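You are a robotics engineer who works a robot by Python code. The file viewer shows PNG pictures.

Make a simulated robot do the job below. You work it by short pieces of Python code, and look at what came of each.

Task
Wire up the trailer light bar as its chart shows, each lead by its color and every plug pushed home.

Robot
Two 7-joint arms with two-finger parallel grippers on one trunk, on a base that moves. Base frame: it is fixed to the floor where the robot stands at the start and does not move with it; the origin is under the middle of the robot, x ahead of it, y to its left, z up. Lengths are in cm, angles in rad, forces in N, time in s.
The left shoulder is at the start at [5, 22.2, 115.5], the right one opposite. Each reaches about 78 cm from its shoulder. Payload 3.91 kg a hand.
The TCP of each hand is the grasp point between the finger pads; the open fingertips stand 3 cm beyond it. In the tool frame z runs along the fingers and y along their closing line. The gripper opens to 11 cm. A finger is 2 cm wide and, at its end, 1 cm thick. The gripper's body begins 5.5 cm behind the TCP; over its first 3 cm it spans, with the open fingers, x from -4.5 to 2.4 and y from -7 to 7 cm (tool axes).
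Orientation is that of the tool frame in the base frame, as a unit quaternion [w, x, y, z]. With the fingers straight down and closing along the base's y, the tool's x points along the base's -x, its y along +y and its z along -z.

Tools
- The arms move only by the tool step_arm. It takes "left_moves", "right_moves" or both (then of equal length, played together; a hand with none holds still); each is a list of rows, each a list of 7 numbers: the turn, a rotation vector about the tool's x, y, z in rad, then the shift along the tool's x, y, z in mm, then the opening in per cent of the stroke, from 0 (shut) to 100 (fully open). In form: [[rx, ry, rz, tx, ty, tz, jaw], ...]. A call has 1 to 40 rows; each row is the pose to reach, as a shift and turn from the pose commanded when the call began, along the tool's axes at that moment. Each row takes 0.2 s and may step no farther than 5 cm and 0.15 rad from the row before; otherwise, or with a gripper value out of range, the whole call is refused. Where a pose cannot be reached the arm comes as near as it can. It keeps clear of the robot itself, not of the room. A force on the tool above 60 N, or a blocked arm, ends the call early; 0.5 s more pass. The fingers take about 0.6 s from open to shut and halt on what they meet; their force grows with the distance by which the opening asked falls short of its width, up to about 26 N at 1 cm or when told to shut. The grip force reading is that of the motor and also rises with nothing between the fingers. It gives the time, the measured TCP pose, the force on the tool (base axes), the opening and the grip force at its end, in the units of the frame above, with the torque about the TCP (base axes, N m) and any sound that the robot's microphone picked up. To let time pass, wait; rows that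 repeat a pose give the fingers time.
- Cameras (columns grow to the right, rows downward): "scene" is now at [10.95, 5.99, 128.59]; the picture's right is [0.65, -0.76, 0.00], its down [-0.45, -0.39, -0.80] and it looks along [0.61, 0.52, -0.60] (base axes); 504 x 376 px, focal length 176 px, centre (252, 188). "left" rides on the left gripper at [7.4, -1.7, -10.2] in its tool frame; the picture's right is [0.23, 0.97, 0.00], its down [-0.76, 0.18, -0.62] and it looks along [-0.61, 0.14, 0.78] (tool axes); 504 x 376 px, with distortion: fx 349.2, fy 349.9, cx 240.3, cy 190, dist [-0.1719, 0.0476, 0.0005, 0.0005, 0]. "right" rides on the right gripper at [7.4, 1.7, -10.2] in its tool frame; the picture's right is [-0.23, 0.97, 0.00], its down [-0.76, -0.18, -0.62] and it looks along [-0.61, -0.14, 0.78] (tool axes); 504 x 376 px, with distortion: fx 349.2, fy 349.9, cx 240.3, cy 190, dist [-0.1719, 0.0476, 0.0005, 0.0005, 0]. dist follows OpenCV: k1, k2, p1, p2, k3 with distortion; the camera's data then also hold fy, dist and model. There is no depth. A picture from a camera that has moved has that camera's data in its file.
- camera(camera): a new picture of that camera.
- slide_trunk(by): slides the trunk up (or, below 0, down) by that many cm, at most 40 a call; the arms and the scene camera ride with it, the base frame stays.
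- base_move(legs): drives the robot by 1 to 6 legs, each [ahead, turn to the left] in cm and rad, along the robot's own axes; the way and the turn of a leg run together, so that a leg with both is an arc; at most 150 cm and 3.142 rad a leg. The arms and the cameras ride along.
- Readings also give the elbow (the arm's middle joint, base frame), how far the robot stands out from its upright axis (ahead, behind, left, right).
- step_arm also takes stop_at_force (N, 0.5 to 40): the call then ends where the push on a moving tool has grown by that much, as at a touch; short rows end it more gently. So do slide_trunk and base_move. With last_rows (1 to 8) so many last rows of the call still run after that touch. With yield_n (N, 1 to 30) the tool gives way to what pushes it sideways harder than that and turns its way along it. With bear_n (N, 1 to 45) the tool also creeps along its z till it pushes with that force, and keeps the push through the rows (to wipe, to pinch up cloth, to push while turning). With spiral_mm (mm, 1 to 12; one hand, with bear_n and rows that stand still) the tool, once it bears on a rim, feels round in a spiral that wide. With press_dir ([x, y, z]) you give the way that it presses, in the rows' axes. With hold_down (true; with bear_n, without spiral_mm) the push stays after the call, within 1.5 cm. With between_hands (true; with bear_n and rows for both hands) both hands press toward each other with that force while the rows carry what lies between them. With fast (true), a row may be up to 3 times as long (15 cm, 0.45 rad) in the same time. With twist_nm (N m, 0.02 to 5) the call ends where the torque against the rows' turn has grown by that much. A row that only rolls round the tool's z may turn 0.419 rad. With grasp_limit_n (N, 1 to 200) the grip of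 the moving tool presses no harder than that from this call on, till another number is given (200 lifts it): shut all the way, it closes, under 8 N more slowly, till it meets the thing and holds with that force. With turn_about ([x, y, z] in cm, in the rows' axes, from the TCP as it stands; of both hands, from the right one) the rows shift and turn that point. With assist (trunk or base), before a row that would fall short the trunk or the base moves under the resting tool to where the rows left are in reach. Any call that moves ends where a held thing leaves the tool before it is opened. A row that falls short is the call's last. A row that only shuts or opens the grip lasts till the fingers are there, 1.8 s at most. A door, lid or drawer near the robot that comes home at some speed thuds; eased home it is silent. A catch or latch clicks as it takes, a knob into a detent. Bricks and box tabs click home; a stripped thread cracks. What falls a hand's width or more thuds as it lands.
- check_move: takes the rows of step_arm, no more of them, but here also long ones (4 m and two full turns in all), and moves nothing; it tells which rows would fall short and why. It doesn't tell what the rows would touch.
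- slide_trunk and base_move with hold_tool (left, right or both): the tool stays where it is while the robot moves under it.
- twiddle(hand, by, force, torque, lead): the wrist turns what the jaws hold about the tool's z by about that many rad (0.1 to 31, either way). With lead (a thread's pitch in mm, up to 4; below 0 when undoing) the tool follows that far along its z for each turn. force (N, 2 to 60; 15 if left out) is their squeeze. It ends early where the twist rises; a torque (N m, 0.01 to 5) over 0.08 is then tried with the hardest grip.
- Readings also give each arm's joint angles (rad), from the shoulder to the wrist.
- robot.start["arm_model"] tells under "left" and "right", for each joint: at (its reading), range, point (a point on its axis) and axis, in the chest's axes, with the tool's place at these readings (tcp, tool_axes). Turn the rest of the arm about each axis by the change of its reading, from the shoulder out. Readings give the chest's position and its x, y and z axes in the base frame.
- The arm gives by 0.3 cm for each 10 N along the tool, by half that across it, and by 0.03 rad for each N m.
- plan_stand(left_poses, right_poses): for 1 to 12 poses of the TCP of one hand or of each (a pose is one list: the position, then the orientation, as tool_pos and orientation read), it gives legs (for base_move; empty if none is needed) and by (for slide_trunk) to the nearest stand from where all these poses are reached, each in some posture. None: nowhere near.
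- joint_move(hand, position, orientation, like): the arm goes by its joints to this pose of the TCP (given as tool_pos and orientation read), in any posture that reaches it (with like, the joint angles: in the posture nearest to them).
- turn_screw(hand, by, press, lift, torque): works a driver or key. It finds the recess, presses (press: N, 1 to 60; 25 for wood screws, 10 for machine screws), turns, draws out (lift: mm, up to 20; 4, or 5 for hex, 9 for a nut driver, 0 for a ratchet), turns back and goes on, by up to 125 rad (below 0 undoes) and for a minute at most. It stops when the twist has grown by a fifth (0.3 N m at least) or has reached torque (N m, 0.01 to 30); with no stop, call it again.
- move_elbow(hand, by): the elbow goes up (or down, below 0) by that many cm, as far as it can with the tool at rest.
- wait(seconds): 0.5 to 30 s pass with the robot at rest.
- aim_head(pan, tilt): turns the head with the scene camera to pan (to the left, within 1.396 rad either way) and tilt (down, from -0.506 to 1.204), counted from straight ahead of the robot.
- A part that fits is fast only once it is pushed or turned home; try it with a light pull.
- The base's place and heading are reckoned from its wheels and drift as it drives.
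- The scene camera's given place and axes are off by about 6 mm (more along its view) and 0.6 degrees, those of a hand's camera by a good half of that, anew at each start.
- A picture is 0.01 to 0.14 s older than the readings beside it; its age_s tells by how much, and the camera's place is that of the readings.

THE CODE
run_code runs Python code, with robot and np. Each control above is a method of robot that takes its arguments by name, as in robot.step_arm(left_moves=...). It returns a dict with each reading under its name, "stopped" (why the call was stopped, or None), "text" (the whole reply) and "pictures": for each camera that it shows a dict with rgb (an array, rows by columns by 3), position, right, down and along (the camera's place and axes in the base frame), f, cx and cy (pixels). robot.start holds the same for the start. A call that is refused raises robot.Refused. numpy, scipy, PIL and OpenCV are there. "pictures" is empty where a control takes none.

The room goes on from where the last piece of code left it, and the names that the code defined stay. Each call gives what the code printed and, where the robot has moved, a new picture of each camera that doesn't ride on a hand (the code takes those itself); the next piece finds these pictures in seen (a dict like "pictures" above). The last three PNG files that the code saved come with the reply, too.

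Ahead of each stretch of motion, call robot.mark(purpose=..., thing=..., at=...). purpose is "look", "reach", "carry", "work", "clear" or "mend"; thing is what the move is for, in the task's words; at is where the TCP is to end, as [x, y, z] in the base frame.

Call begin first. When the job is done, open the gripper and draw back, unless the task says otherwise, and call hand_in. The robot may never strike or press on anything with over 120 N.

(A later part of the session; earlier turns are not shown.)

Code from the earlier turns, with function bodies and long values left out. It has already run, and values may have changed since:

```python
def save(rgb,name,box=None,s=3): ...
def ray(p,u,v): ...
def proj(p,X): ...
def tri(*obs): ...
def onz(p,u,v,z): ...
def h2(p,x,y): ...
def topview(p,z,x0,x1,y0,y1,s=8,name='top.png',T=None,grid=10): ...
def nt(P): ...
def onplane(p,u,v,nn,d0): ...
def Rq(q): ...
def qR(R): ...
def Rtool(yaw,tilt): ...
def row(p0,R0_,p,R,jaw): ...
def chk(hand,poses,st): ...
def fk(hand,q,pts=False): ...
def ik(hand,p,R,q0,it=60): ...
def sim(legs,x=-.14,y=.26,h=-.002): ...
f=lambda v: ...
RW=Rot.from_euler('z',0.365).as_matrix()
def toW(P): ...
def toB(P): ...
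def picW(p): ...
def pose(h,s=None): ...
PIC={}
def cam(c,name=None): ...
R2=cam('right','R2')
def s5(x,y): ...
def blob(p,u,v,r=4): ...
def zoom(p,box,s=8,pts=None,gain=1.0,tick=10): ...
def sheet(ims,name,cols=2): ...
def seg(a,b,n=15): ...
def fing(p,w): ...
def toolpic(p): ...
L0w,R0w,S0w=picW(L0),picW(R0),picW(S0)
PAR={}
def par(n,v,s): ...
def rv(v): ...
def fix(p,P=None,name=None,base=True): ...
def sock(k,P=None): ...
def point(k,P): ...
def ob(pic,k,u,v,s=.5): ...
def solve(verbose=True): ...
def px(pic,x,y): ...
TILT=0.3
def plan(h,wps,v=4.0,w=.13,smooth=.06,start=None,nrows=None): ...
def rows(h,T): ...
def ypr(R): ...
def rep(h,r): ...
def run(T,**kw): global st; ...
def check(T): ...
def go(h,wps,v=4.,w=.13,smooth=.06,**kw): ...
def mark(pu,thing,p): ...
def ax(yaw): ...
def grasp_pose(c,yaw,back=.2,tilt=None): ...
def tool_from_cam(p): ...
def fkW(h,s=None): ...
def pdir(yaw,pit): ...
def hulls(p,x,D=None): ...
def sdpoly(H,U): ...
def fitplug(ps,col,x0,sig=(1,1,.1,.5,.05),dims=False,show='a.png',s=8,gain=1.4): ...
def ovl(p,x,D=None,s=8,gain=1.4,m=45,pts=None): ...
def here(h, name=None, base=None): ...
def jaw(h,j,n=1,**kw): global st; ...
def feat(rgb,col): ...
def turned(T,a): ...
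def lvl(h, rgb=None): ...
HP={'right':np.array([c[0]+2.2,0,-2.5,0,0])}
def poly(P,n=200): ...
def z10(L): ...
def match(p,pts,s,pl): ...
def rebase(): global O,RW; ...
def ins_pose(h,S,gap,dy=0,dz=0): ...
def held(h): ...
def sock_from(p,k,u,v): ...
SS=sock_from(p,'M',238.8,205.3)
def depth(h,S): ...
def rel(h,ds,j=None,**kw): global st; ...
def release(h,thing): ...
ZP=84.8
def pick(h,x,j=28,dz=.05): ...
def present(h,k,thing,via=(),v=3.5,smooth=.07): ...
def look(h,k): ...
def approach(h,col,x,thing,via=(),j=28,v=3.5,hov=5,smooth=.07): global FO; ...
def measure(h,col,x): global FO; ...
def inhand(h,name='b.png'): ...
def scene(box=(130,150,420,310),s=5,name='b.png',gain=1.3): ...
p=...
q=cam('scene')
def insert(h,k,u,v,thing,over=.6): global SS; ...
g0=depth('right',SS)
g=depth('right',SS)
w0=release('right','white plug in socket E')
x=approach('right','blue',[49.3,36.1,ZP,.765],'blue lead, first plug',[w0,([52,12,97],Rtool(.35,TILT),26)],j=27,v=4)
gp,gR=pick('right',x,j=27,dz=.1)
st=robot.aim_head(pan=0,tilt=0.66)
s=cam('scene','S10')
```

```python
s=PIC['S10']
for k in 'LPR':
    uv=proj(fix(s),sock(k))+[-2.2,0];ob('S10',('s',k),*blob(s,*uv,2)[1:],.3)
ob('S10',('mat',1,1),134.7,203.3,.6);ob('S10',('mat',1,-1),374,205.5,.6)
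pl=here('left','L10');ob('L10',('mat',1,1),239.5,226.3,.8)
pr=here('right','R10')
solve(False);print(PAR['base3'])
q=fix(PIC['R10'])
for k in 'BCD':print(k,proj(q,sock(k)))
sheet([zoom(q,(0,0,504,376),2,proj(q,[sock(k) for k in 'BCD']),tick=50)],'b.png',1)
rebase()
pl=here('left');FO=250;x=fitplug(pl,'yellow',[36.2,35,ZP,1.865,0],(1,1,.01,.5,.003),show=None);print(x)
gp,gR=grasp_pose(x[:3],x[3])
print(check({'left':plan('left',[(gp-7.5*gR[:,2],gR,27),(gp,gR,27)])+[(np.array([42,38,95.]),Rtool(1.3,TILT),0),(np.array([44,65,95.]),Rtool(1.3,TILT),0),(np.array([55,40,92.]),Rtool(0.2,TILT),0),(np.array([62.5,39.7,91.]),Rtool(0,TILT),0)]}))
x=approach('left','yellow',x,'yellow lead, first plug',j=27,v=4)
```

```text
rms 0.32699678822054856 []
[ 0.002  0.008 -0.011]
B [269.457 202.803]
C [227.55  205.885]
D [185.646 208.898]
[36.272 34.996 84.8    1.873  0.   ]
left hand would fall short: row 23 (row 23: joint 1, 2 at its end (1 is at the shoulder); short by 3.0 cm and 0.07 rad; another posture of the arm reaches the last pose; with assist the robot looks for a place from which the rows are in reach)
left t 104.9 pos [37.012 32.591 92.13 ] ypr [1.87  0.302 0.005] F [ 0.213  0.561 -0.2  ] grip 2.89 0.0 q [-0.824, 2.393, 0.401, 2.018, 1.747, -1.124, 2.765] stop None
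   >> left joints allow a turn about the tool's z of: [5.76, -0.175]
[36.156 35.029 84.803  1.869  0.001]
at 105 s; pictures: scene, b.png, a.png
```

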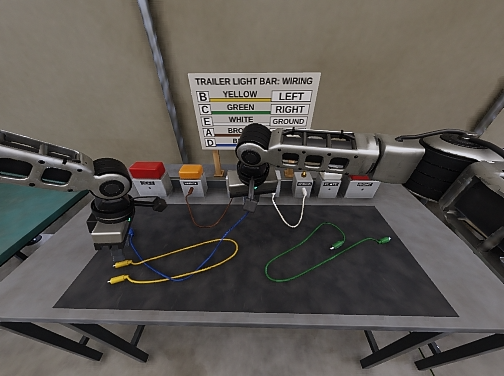

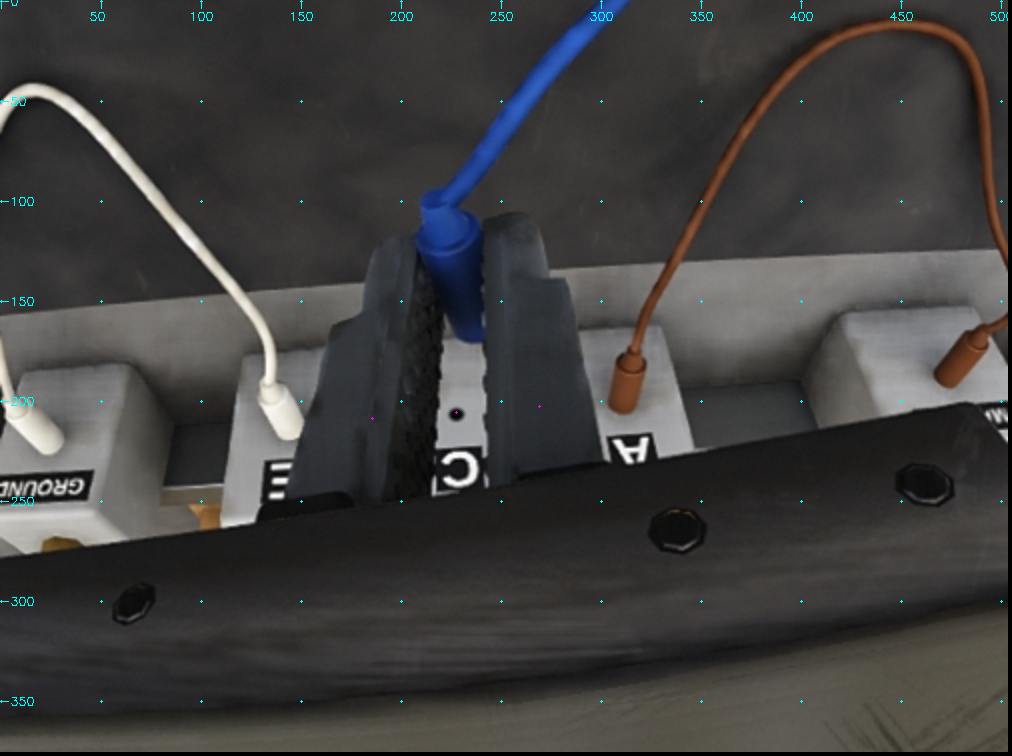

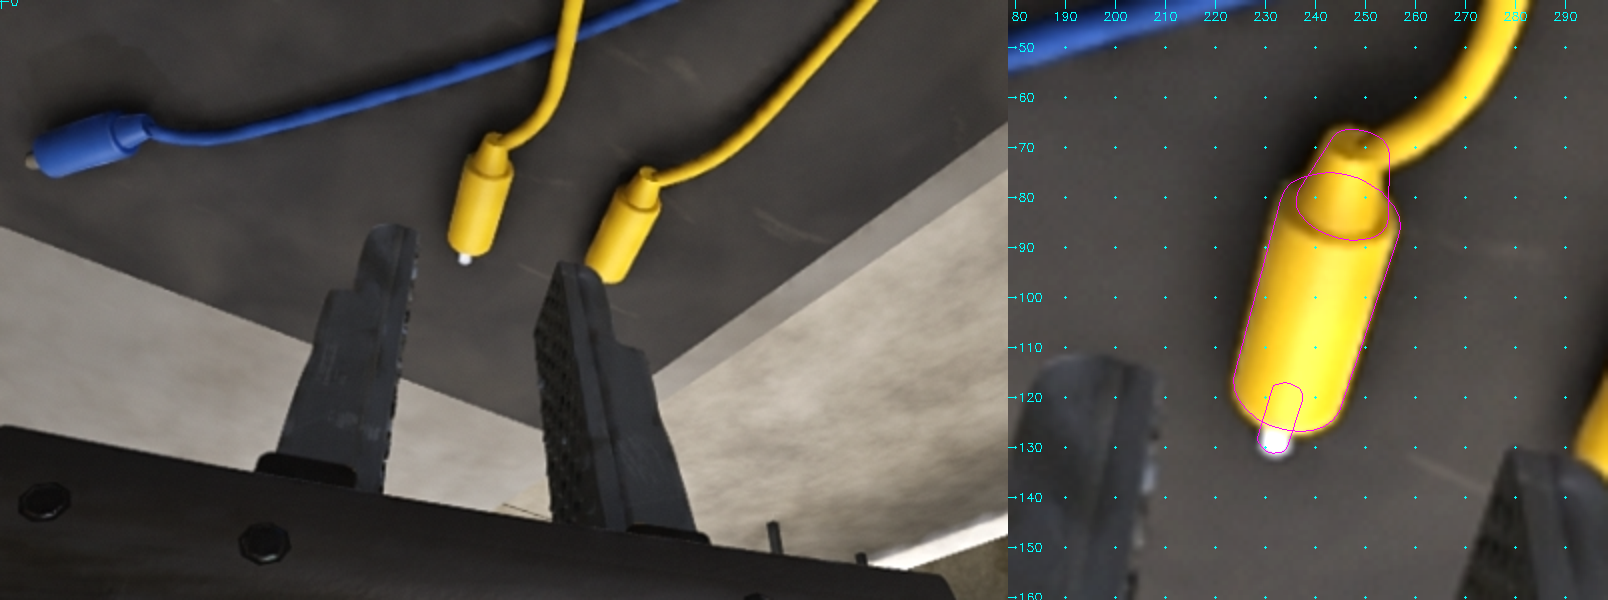

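```python
ob('R10',('s','C'),*blob(PIC['R10'],228,207,6)[1:],.3)
gp,gR=pick('left',x,j=27,dz=.12);inhand('left','a.png')
print(st['left_elbow'],toW(st['left_elbow']),st['chest position'])
ip,iR=ins_pose('left',sock('L'),-.6);print(ip)
for W in ([(gp+[0,0,4],gR,0),([42,38,95.],Rtool(1.3,TILT),0)],[(gp+[0,0,4],gR,0),([42,38,95.],Rtool(1.3,TILT),0),([55,39,92],Rtool(.2,TILT),0),(ip,iR,0)],[(gp+[0,0,4],gR,0),([42,65,95.],Rtool(1.3,TILT),0),([55,39,92],Rtool(.2,TILT),0),(ip,iR,0)]):
    T=plan('left',W);print(len(T),check({'left':T}))
q=st['left_joint angles']
for seed in (q,[-1.1,2.5,1.0,1.2,2.2,-1.2,1.2],[-1.1,2.5,0,1.2,2.2,-1.2,1.2],[1.5,1,-1.7,1.2,1.3,-1.2,-1],[1.5,1,1.7,1.2,-1.3,-1.2,-1]):
    print(ik('left',ip-[.2,0,115.9],iR,seed,200))
```

```text
left t 106.7 pos [36.541 33.999 87.36 ] ypr [ 1.874  0.301 -0.003] F [ 0.184 -0.925 -0.6  ] grip 1.15 26.9 q [-0.942, 2.386, 0.354, 1.991, 1.63, -1.016, 2.815] stop None
   >> left_mean force: [-0.13, -0.27, 0.18]
   >> right_mean force: [-0.23, 0.45, -0.43]
   >> left joints allow a turn about the tool's z of: [5.76, -0.175]
HP [ 0.97   0.    -2.562  0.     0.   ]
[17.04, 80.1, 126.31] [ 23.702  42.648 126.31 ] [10.27, 31.76, 114.99]
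[62.429 39.718 90.925]
8 every row is in reach
19 left hand would fall short: row 18, 19 (row 18: joint 1, 2 at its end (1 is at the shoulder); short by 2.0 cm and 0.052 rad; another posture of the arm reaches the last pose; with assist the robot looks for a place from which the rows are in reach)
22 left hand would fall short: row 21, 22 (row 21: joint 1, 2 at its end (1 is at the shoulder); short by 2.2 cm and 0.07 rad; another posture of the arm reaches the last pose; with assist the robot looks for a place from which the rows are in reach)
(array([-1.122,  2.536,  0.378,  0.91 ,  2.577, -0.753, -0.107]), np.float64(0.3239533210044232))
(array([-1.122,  2.536,  0.378,  0.91 ,  2.577, -0.753, -0.107]), np.float64(0.3239533174878766))
(array([-1.122,  2.536,  0.378,  0.91 ,  2.577, -0.753, -0.107]), np.float64(0.32395331466826033))
(array([ 1.427,  0.746, -1.542,  0.857,  1.503, -1.151,  0.113]), np.float64(1.3367325542756627e-05))
(array([ 1.513, -0.09 ,  1.742,  0.856, -1.419, -1.191, -0.834]), np.float64(3.675508420333309e-05))
at 107 s; pictures: scene, a.png
```

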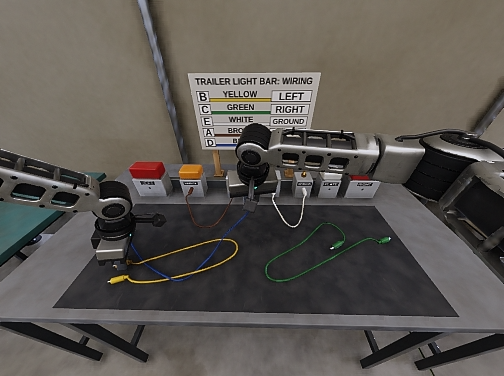

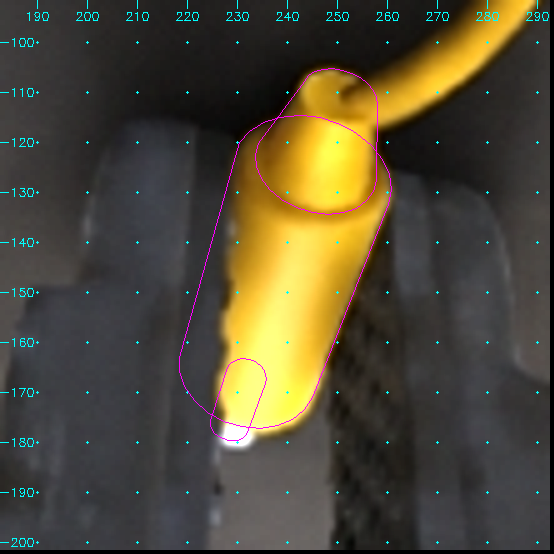

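```python
Zb=RW.T@np.array(st['chest axes']).T;cp=toW(st['chest position']);print(Zb[0],cp)
for dz in(0,-3,-6,-9,-12,-15,-20):
    print(dz,ik('left',Zb.T@(ip-cp-[0,0,dz]),Zb.T@iR,[-1.,2.4,.4,1.2,2.2,-1.2,0],300))
print(check({'right':plan('right',[([52,-25,94],Rtool(-.5,TILT),0),([52,-55,94],Rtool(-.9,TILT),0)])}))
```

```text
[ 1.    -0.013  0.   ] [  0.248  -0.161 114.99 ]
0 (array([-1.122,  2.536,  0.411,  0.896,  2.548, -0.782, -0.099]), np.float64(0.32089067677602573))
-3 (array([-1.122,  2.536,  0.461,  0.891,  2.481, -0.855, -0.07 ]), np.float64(0.2203455253916721))
-6 (array([-1.122,  2.536,  0.524,  0.882,  2.411, -0.933, -0.045]), np.float64(0.13141427228763566))
-9 (array([-1.122,  2.536,  0.601,  0.866,  2.335, -1.017, -0.023]), np.float64(0.058773371322620165))
-12 (array([-1.122,  2.536,  0.695,  0.84 ,  2.255, -1.108, -0.006]), np.float64(0.007722209698236331))
-15 (array([-1.108,  2.536,  0.779,  0.798,  2.196, -1.198, -0.005]), np.float64(9.812600073975159e-05))
-20 (array([-1.122,  2.536,  1.022,  0.68 ,  2.022, -1.381, -0.015]), np.float64(0.019029647153356755))
every row is in reach
at 107 s; pictures: scene
```

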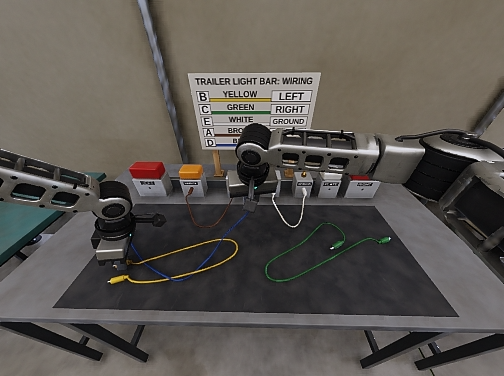

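```python
mark('carry','blue lead out of the yellow one, toward PLATE',[52,-22,94])
TL_=plan('left',[(gp+[0,0,4],gR,0),([41,36,97.],Rtool(1.4,TILT),0)],v=3,smooth=.1)
TR_=plan('right',[([52,-20,94],Rtool(-.4,TILT),0)],v=3)
p0,R0r=pose('right');TR_=[(p0,R0r,0)]*2+TR_;TL_+=[TL_[-1]]*(len(TR_)-len(TL_))
T={'left':TL_,'right':TR_};c=check(T);print(c);assert 'every row' in c
run(T)
sf=scene((90,150,400,310),5)
```

```text
every row is in reach
left t 109.6 pos [40.815 36.166 97.04 ] ypr [1.402 0.301 0.001] F [-0.2   -0.245  0.7  ] grip 1.15 26.5 q [-0.679, 2.304, 0.386, 1.955, 1.702, -1.166, 2.173] stop None
   >> left joints allow a turn about the tool's z of: [5.061, -0.873]
   >> right joints allow a turn about the tool's z of: [1.571, -4.363]
right t 109.6 pos [ 51.897 -19.894  93.77 ] ypr [-0.404  0.303 -0.004] F [0.538 0.01  0.3  ] grip 1.19 26.0 q [1.522, 0.735, -1.606, 1.705, 1.222, -1.461, 1.415] stop None
   >> left joints allow a turn about the tool's z of: [5.061, -0.873]
   >> right joints allow a turn about the tool's z of: [1.571, -4.363]
at 110 s; pictures: scene, b.png
```

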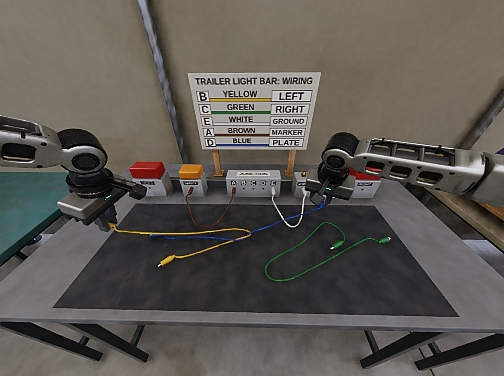

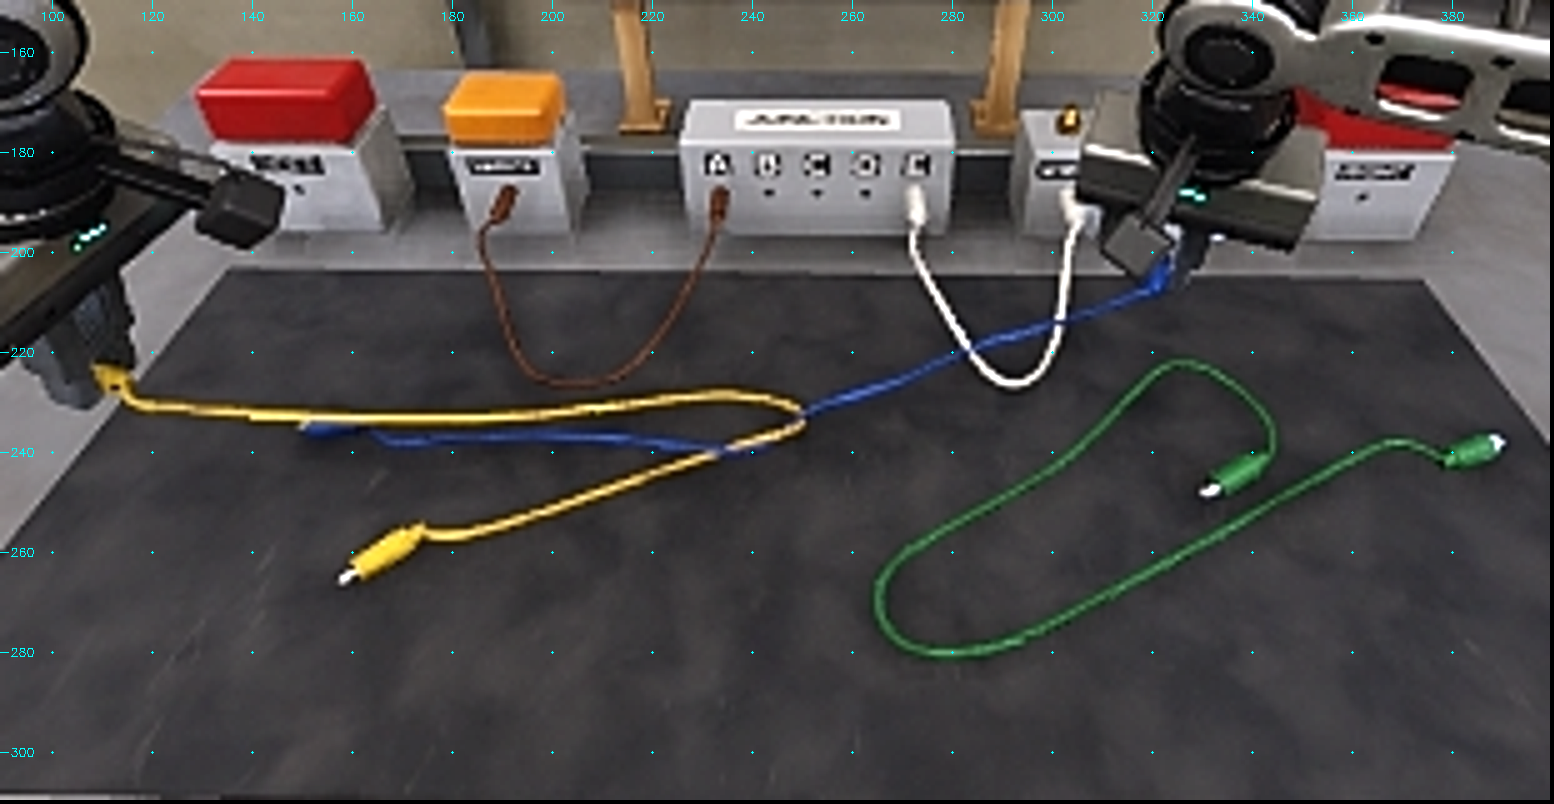

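```python
mark('carry','blue lead out of the yellow one',[53,-43,93])
go('right',[([53,-43,93],Rtool(-.6,TILT),0)],v=3)
rep('left',st)
sf=scene((90,150,400,310),5)
```

```text
right t 112.2 pos [ 53.01  -43.071  92.89 ] ypr [-0.592  0.299  0.004] F [ 1.641  0.662 -0.7  ] grip 1.19 26.0 q [1.475, 1.112, -1.564, 1.445, 1.293, -1.314, 0.981] stop None
   >> right joints allow a turn about the tool's z of: [1.92, -4.014]
left t 112.2 pos [40.815 36.166 97.04 ] ypr [1.402 0.301 0.001] F [-0.329 -0.303  0.3  ] grip 1.15 26.2 q [-0.677, 2.304, 0.386, 1.955, 1.702, -1.166, 2.173] stop None
   >> right joints allow a turn about the tool's z of: [1.92, -4.014]
at 112 s; pictures: scene, b.png
```

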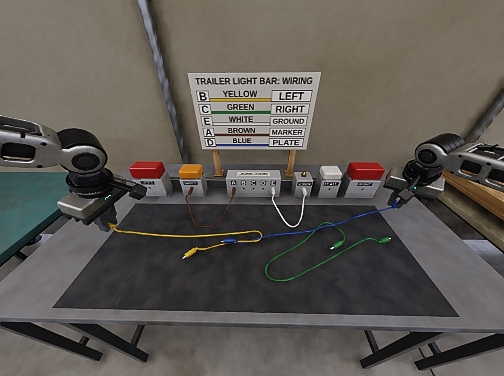

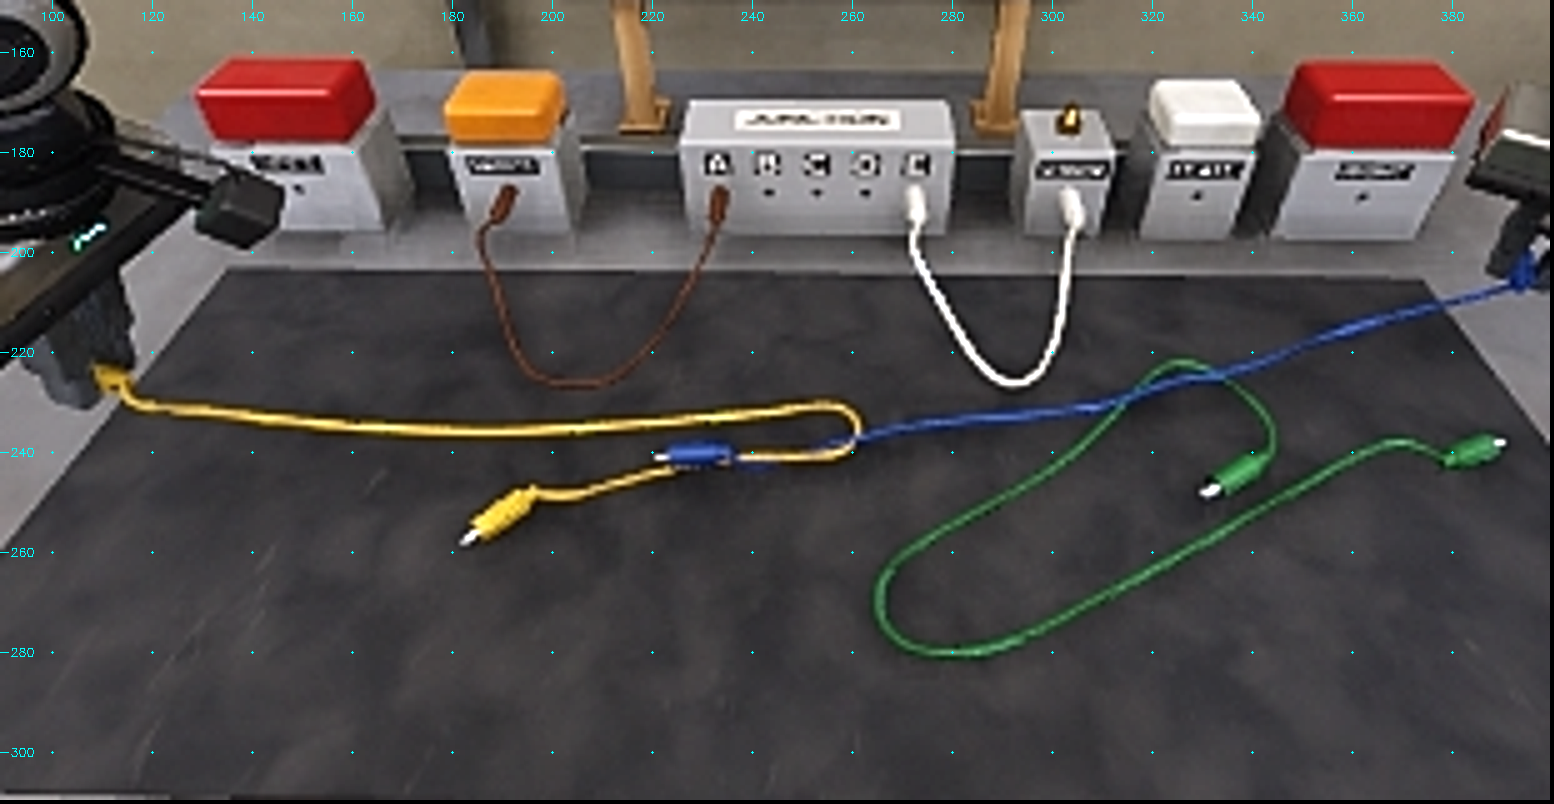

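```python
mark('work','yellow lead off the blue plug',[44,53,97])
TL_=plan('left',[([44,53,97.],Rtool(1.1,TILT),0)],nrows=9)
TR_=plan('right',[([53,-48,93],Rtool(-.6,TILT),0)],nrows=9)
T={'left':TL_,'right':TR_};c=check(T);print(c);assert 'every row' in c
run(T,stop_at_force=6)
sf=scene((90,150,400,310),5)
```

```text
every row is in reach
left t 119.7 pos [44.113 53.117 96.88 ] ypr [ 1.097  0.299 -0.   ] F [ 0.626 -1.734  0.1  ] grip 1.15 25.9 q [-0.653, 2.033, 0.29, 1.531, 1.67, -1.101, 1.309] stop None
   >> left joints allow a turn about the tool's z of: [4.189, -1.745]
   >> right joints allow a turn about the tool's z of: [2.094, -3.84]
right t 119.7 pos [ 53.009 -48.043  93.19 ] ypr [-0.608  0.299  0.001] F [-0.657 -0.606  0.   ] grip 1.19 26.1 q [1.491, 1.143, -1.581, 1.321, 1.34, -1.278, 0.841] stop None
   >> left joints allow a turn about the tool's z of: [4.189, -1.745]
   >> right joints allow a turn about the tool's z of: [2.094, -3.84]
at 120 s; pictures: scene, b.png
```

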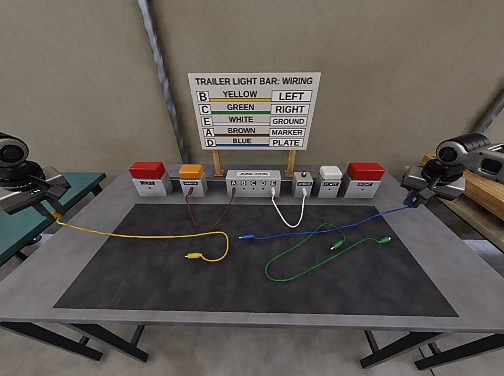

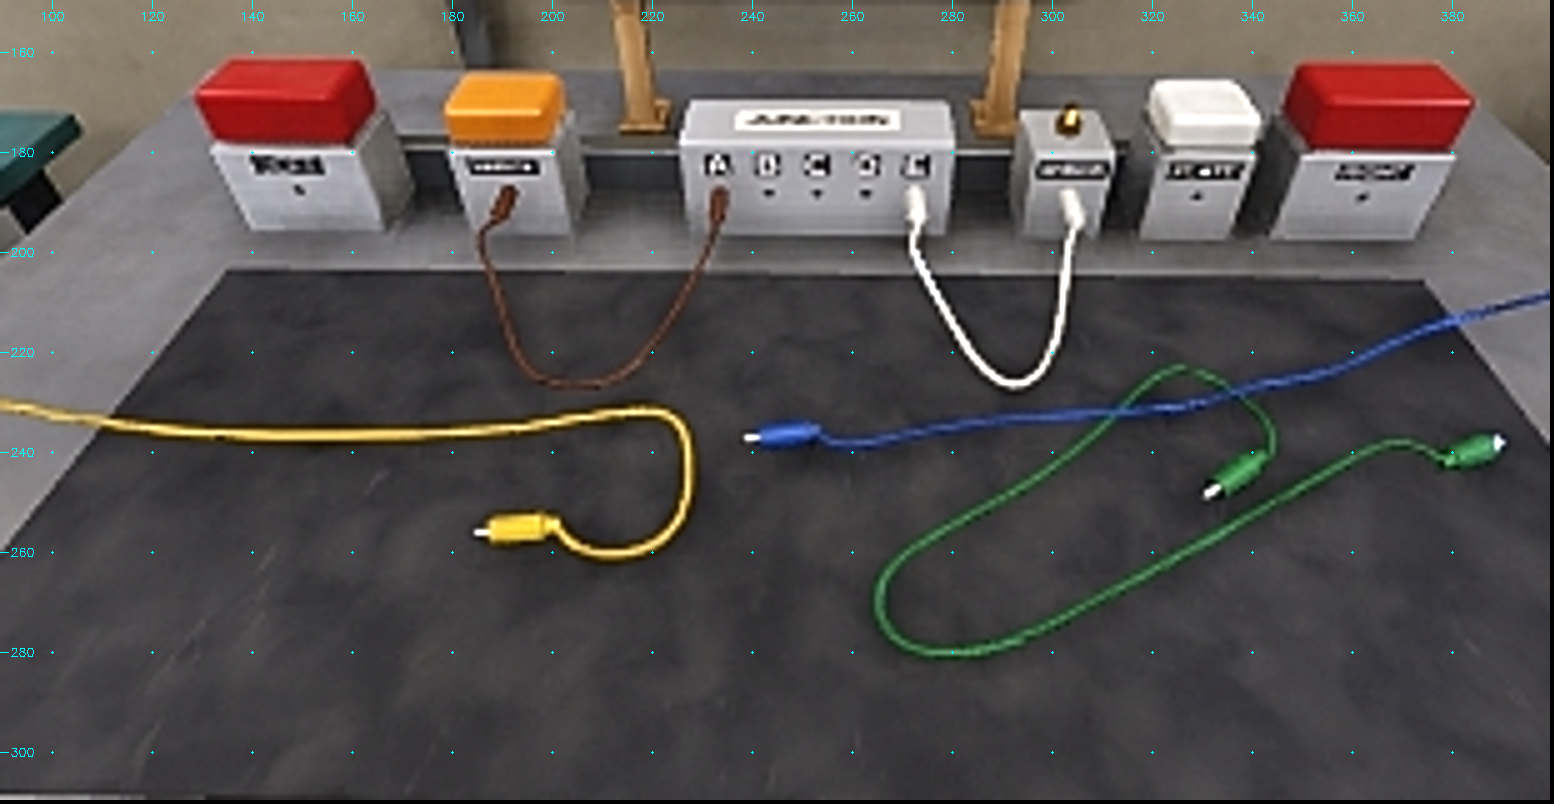

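```python
p=present('right','P','blue plug to PLATE',[([55.5,-29,92.5],Rtool(-.1,TILT),0)],v=3.5,smooth=.1)
Zb=RW.T@np.array(st['chest axes']).T;cp=toW(st['chest position']);q0=np.array(st['left_joint angles'])
for tp,yw in(([52,42,97],.3),([54,40,95],.1),([50,48,98],.5)):
  for seed in([1.5,1.0,-1.6,1.4,1.4,-1.3,0.4],[.9,1.0,-1.1,1.4,1.,-1.3,0.4]):
    q1,e=ik('left',Zb.T@(np.array(tp)-cp),Zb.T@Rtool(yw,TILT),seed,200);print(tp,q1,e)
    for f in np.linspace(0,1,7):
        a,R,P,_=fk('left',q0+f*(q1-q0),True);print('   ',Zb@a+cp,ypr(Zb@R),Zb@P[3]+cp)
```

```text
right t 122.1 pos [ 58.181 -25.974  90.73 ] ypr [-0.002  0.291 -0.002] F [-0.551 -0.326 -0.9  ] grip 1.19 26.0 q [1.443, 0.761, -1.569, 1.374, 1.314, -1.234, 0.672] stop None
   >> right joints allow a turn about the tool's z of: [2.269, -3.665]
expected [231.144 204.873] blob (np.float64(230.23878736286755), np.float64(203.40206143583237))
[52, 42, 97] [ 1.566  1.138 -1.559  1.509  1.382 -1.342  0.678] 6.189223546998541e-06
    [44.382 53.107 96.859] [ 1.095  0.297 -0.   ] [ 14.669  48.629 124.808]
    [39.38  59.107 97.561] [ 1.172  0.295 -0.025] [  9.165  50.526 123.271]
    [36.612 60.351 94.804] [ 1.168  0.225 -0.062] [  6.147  51.649 119.434]
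    [37.638 57.606 91.352] [ 1.06   0.15  -0.108] [  6.362  51.974 115.078]
    [41.775 52.395 89.904] [ 0.857  0.127 -0.146] [  9.494  51.522 112.082]
    [47.137 46.597 91.785] [ 0.592  0.185 -0.129] [ 14.29   50.35  111.859]
    [52. 42. 97.] [ 0.3  0.3 -0. ] [ 18.954  48.541 114.945]
[52, 42, 97] [ 1.118  1.068 -0.923  1.509  1.162 -1.551  0.613] 5.255660204311744e-05
    [44.382 53.107 96.859] [ 1.095  0.297 -0.   ] [ 14.669  48.629 124.808]
    [40.186 58.461 97.8  ] [ 1.129  0.305 -0.007] [  9.717  50.576 122.79 ]
    [37.657 60.096 95.949] [ 1.104  0.261 -0.023] [  6.864  51.692 118.869]
    [38.116 58.417 93.199] [ 1.003  0.204 -0.05 ] [  6.73   51.947 114.281]
    [41.485 54.197 91.634] [ 0.824  0.178 -0.077] [  9.287  51.34  110.408]
    [46.624 48.404 92.725] [ 0.584  0.211 -0.077] [ 13.874  49.897 108.453]
    [51.999 42.    97.   ] [0.3 0.3 0. ] [ 19.355  47.674 109.18 ]
[54, 40, 95] [ 1.522  1.069 -1.562  1.435  1.416 -1.266  0.477] 1.4981258771491332e-05
    [44.382 53.107 96.859] [ 1.095  0.297 -0.   ] [ 14.669  48.629 124.808]
    [39.356 59.35  97.041] [ 1.154  0.287 -0.029] [  9.13   50.63  122.926]
    [36.733 60.517 93.649] [ 1.125  0.212 -0.072] [  6.257  51.742 118.735]
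    [38.131 57.391 89.646] [ 0.986  0.137 -0.127] [  6.792  51.939 114.107]
    [42.773 51.591 87.877] [ 0.747  0.123 -0.174] [ 10.366  51.248 111.002]
    [48.647 45.148 89.681] [ 0.442  0.192 -0.154] [ 15.635  49.741 110.867]
    [54. 40. 95.] [0.1 0.3 0. ] [ 20.716  47.52  114.228]
[54, 40, 95] [ 1.116  1.001 -0.953  1.435  1.177 -1.482  0.415] 2.1820625488993636e-05
    [44.382 53.107 96.859] [ 1.095  0.297 -0.   ] [ 14.669  48.629 124.808]
    [40.121 58.839 97.411] [ 1.113  0.301 -0.011] [  9.604  50.677 122.484]
    [37.659 60.513 94.949] [ 1.065  0.251 -0.031] [  6.819  51.776 118.192]
    [38.453 58.523 91.575] [ 0.933  0.192 -0.065] [  6.952  51.893 113.284]
    [42.373 53.713 89.591] [ 0.718  0.17  -0.1  ] [  9.928  51.032 109.248]
    [48.119 47.171 90.57 ] [ 0.435  0.212 -0.098] [ 14.982  49.232 107.355]
    [54. 40. 95.] [0.1 0.3 0. ] [ 20.847  46.568 108.366]
[50, 48, 98] [ 1.588  1.227 -1.555  1.462  1.373 -1.379  0.738] 6.872696982912524e-07
    [44.382 53.107 96.859] [ 1.095  0.297 -0.   ] [ 14.669  48.629 124.808]
    [39.498 59.5   98.316] [ 1.185  0.311 -0.022] [  9.255  50.386 123.691]
    [36.37  61.586 96.303] [ 1.204  0.256 -0.052] [  6.039  51.506 120.318]
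    [36.704 60.021 93.218] [ 1.129  0.186 -0.086] [  5.766  51.967 116.287]
    [40.179 56.139 91.651] [ 0.966  0.155 -0.113] [  8.231  51.784 113.326]
    [45.192 51.602 93.134] [ 0.745  0.196 -0.1  ] [ 12.36   51.    112.777]
    [50. 48. 98.] [0.5 0.3 0. ] [ 16.548  49.679 115.219]
[50, 48, 98] [ 1.109  1.163 -0.895  1.462  1.171 -1.561  0.681] 1.3252790366766483e-06
    [44.382 53.107 96.859] [ 1.095  0.297 -0.   ] [ 14.669  48.629 124.808]
    [40.457 58.704 98.5  ] [ 1.141  0.32  -0.008] [  9.891  50.428 123.21 ]
    [37.765 61.038 97.437] [ 1.138  0.291 -0.021] [  6.945  51.548 119.81 ]
    [37.651 60.425 95.22 ] [ 1.068  0.243 -0.039] [  6.412  51.964 115.678]
    [40.279 57.504 93.714] [ 0.93   0.213 -0.057] [  8.334  51.671 112.028]
    [44.831 53.087 94.394] [ 0.735  0.23  -0.055] [ 12.199  50.685 109.955]
    [50. 48. 98.] [0.5 0.3 0. ] [ 17.065  49.037 110.209]
at 122 s; pictures: scene, a.png
```

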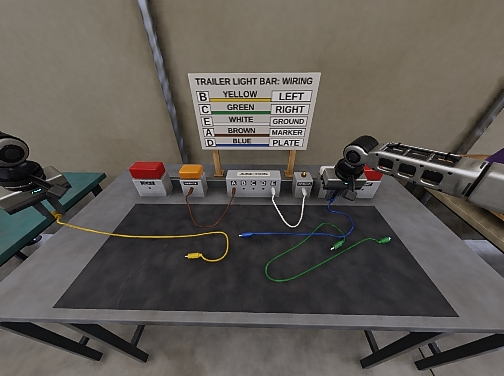

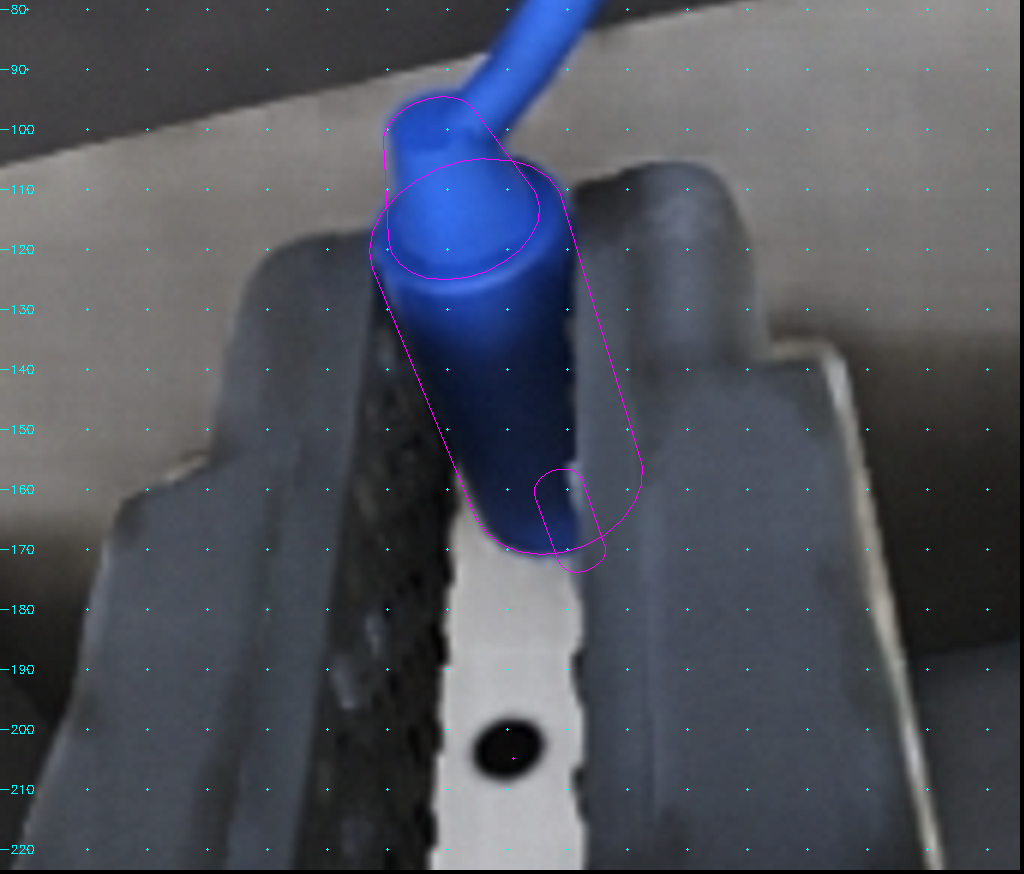

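```python
insert('right','P',230.2,203.4,'blue plug into PLATE')
sf=scene((170,170,400,300),6);FO=250
xb=fitplug(sf,'blue',np.r_[onz(sf,246,236.5,ZP),1.6,0],(1,1,.01,.5,.003),show=None);print(xb)
```

```text
socket [ 63.654 -27.208  88.297] [-0.052 -0.034 -0.067]
right t 123.3 pos [ 59.826 -27.164  91.07 ] ypr [-0.01   0.308  0.   ] F [-0.468  0.177 -0.3  ] grip 1.19 26.4 q [1.459, 0.742, -1.588, 1.288, 1.339, -1.203, 0.618] stop None
   >> right joints allow a turn about the tool's z of: [2.443, -3.491]
right t 125.5 pos [ 61.446 -27.039  90.96 ] ypr [-0.009  0.296  0.   ] F [-9.77   1.027  0.1  ] grip 1.19 26.2 q [1.454, 0.677, -1.573, 1.164, 1.367, -1.211, 0.546] stop None
   >> right joints allow a turn about the tool's z of: [2.443, -3.491]
   >> heard: snap
gap [-0.15  -0.099 -0.109]
right t 126.3 pos [ 61.401 -27.044  90.92 ] ypr [-0.006  0.313  0.003] F [ 4.652  1.553 -0.4  ] grip 1.19 26.6 q [1.45, 0.696, -1.573, 1.199, 1.349, -1.196, 0.565] stop None
   >> right joints allow a turn about the tool's z of: [2.443, -3.491]
gap after pull [-0.149 -0.108 -0.11 ]
[45.64   2.564 84.8    1.741  0.   ]
at 126 s; pictures: scene, b.png
```

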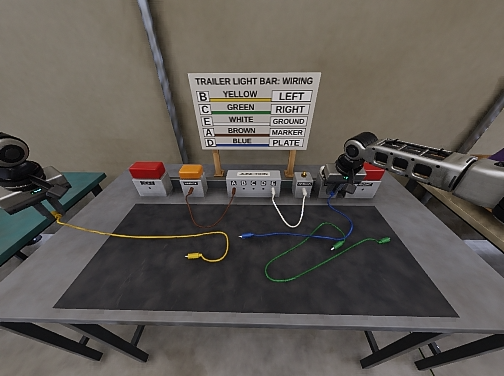

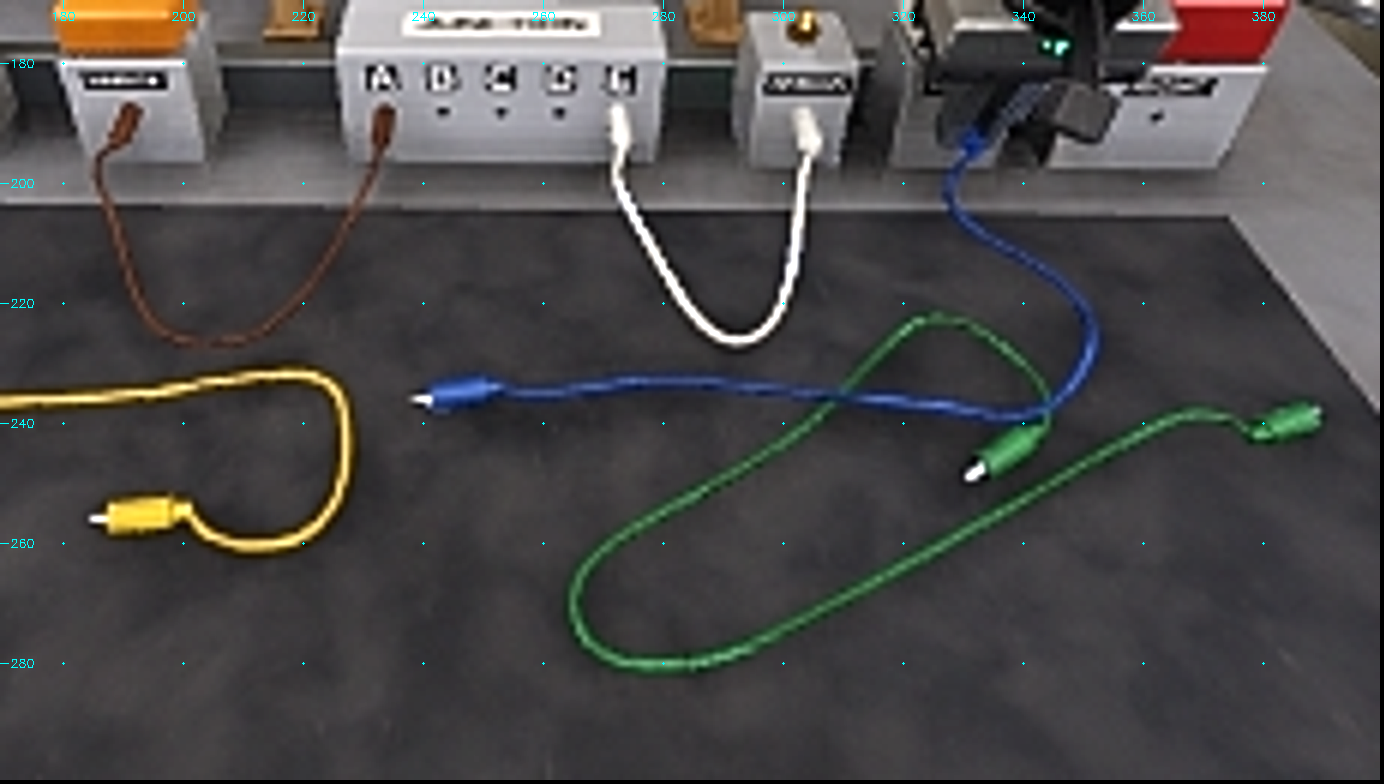

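```python
w0=release('right','blue plug in PLATE')
x=approach('right','blue',xb,'blue lead, second plug',[w0],j=27,v=4)
```

```text
right t 127.3 pos [ 61.341 -27.117  90.95 ] ypr [-0.006  0.313  0.003] F [ 0.703  0.162 -0.1  ] grip 2.27 0.0 q [1.45, 0.698, -1.571, 1.199, 1.349, -1.196, 0.565] stop None
   >> left_mean force: [0.29, -0.61, -0.12]
   >> right_mean force: [0.31, 0.74, -0.01]
   >> right joints allow a turn about the tool's z of: [2.443, -3.491]
right t 131.2 pos [46.     0.251 92.12 ] ypr [1.73  0.296 0.009] F [0.213 0.561 0.5  ] grip 2.88 0.1 q [1.426, 0.368, -1.524, 1.517, 1.609, -1.314, -0.597] stop None
   >> right joints allow a turn about the tool's z of: [3.665, -2.269]
[45.495  2.945 84.801  1.752  0.001]
at 131 s; pictures: scene, a.png
```

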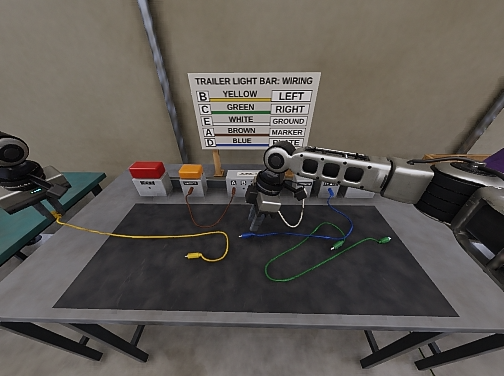

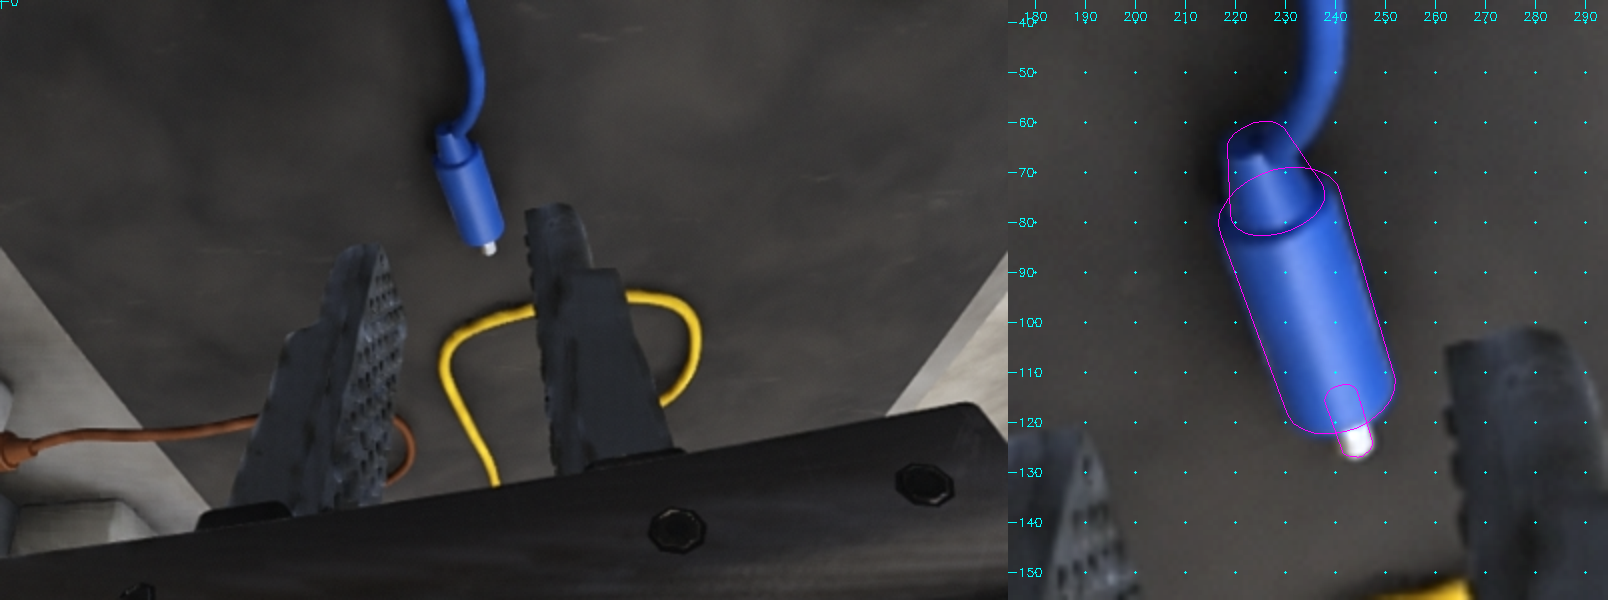

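```python
gp,gR=pick('right',x,j=27,dz=.12);inhand('right')
assert 1.05<st['right_grip_width']<1.35
p=present('right','D','blue plug to socket D',[(gp+[.5,0,2.8],gR,0),([54,.5,91],Rtool(.4,TILT),0)],v=3,smooth=.07)
```

```text
right t 133.1 pos [45.674  1.957 87.48 ] ypr [1.758 0.305 0.003] F [-0.735  0.599  1.   ] grip 1.17 25.5 q [1.356, 0.314, -1.583, 1.463, 1.552, -1.218, -0.623] stop None
   >> left_mean force: [-0.29, 0.11, -0.11]
   >> right_mean force: [-0.05, 0.02, -0.07]
   >> right joints allow a turn about the tool's z of: [3.665, -2.269]
HP [ 0.97   0.    -2.582  0.     0.   ]
right t 136.8 pos [58.351 -1.754 90.96 ] ypr [-0.01   0.31  -0.002] F [-0.293 -0.21   0.5  ] grip 1.17 25.8 q [1.454, 0.147, -1.59, 1.11, 1.215, -1.325, 1.038] stop None
   >> right joints allow a turn about the tool's z of: [2.094, -4.014]
expected [233.841 198.73 ] blob (np.float64(233.68713262946764), np.float64(200.69470986433404))
at 137 s; pictures: scene, b.png, a.png
```

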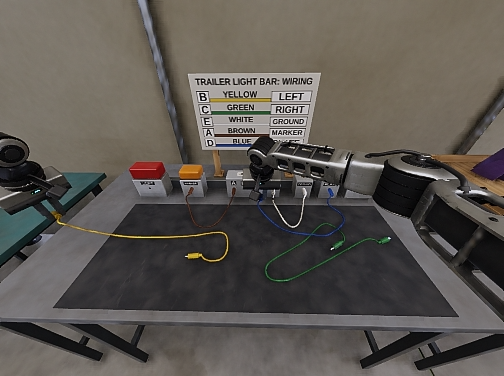

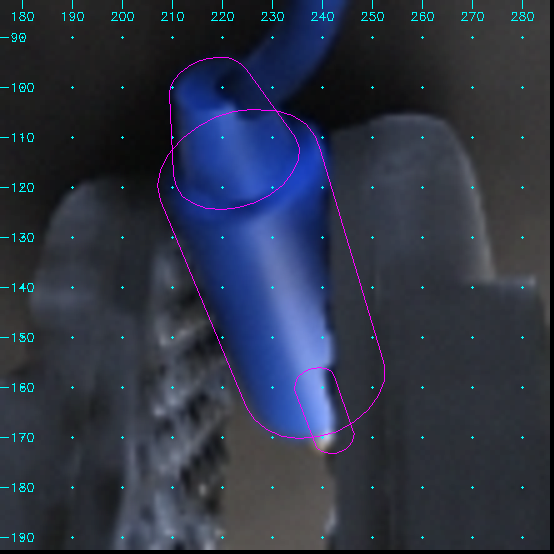

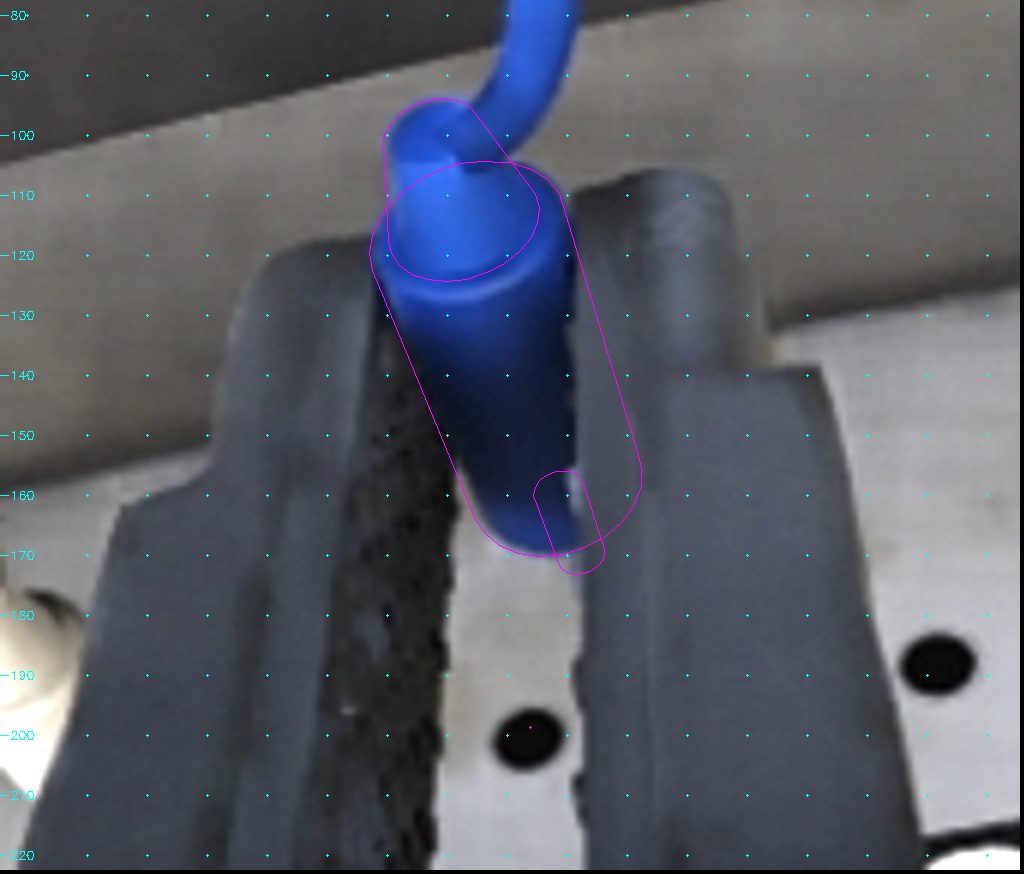

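```python
for k in 'CB':
    b=blob(p,*proj(p,sock(k)),10);ob('ID',('s',k),*b[1:],.4)
insert('right','D',233.6,200.7,'blue plug into socket D')
q=cam('scene');q['rgb']=np.mean([cam('scene')['rgb'] for _ in range(4)],0);sf=fix(q);FO=250
topview(sf,84.4,22,66,-46,46,16,grid=5)
xg=fitplug(sf,'green',np.r_[onz(sf,337,244,ZP),2.1,0],(1,1,.01,.5,.003),show=None);print(xg)
sheet([zoom(q,(250,180,400,290),9,gain=1.5,tick=20)],'b.png',1)
```

```text
socket [63.935 -2.856 88.449] [ 0.049 -0.031  0.086]
right t 138.0 pos [60.251 -2.58  90.9  ] ypr [-0.002  0.3   -0.002] F [ 0.174 -0.387  0.5  ] grip 1.17 25.7 q [1.45, 0.124, -1.571, 0.995, 1.237, -1.309, 0.93] stop None
   >> right joints allow a turn about the tool's z of: [2.094, -3.84]
right t 140.3 pos [61.605 -2.762 91.01 ] ypr [ 0.     0.289 -0.004] F [-10.839  -0.386   2.3  ] grip 1.17 26.0 q [1.449, 0.072, -1.555, 0.866, 1.257, -1.304, 0.848] stop None
   >> right joints allow a turn about the tool's z of: [2.269, -3.84]
   >> heard: snap
gap [-0.012 -0.033  0.047]
right t 141.1 pos [61.563 -2.788 90.96 ] ypr [-0.002  0.306  0.001] F [4.339 2.42  2.4  ] grip 1.17 26.0 q [1.447, 0.094, -1.559, 0.915, 1.237, -1.295, 0.878] stop None
   >> right joints allow a turn about the tool's z of: [2.094, -3.84]
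gap after pull [-0.014 -0.018  0.056]
[ 42.746 -23.707  84.8     2.127  -0.   ]
at 141 s; pictures: scene, top.png, b.png
```

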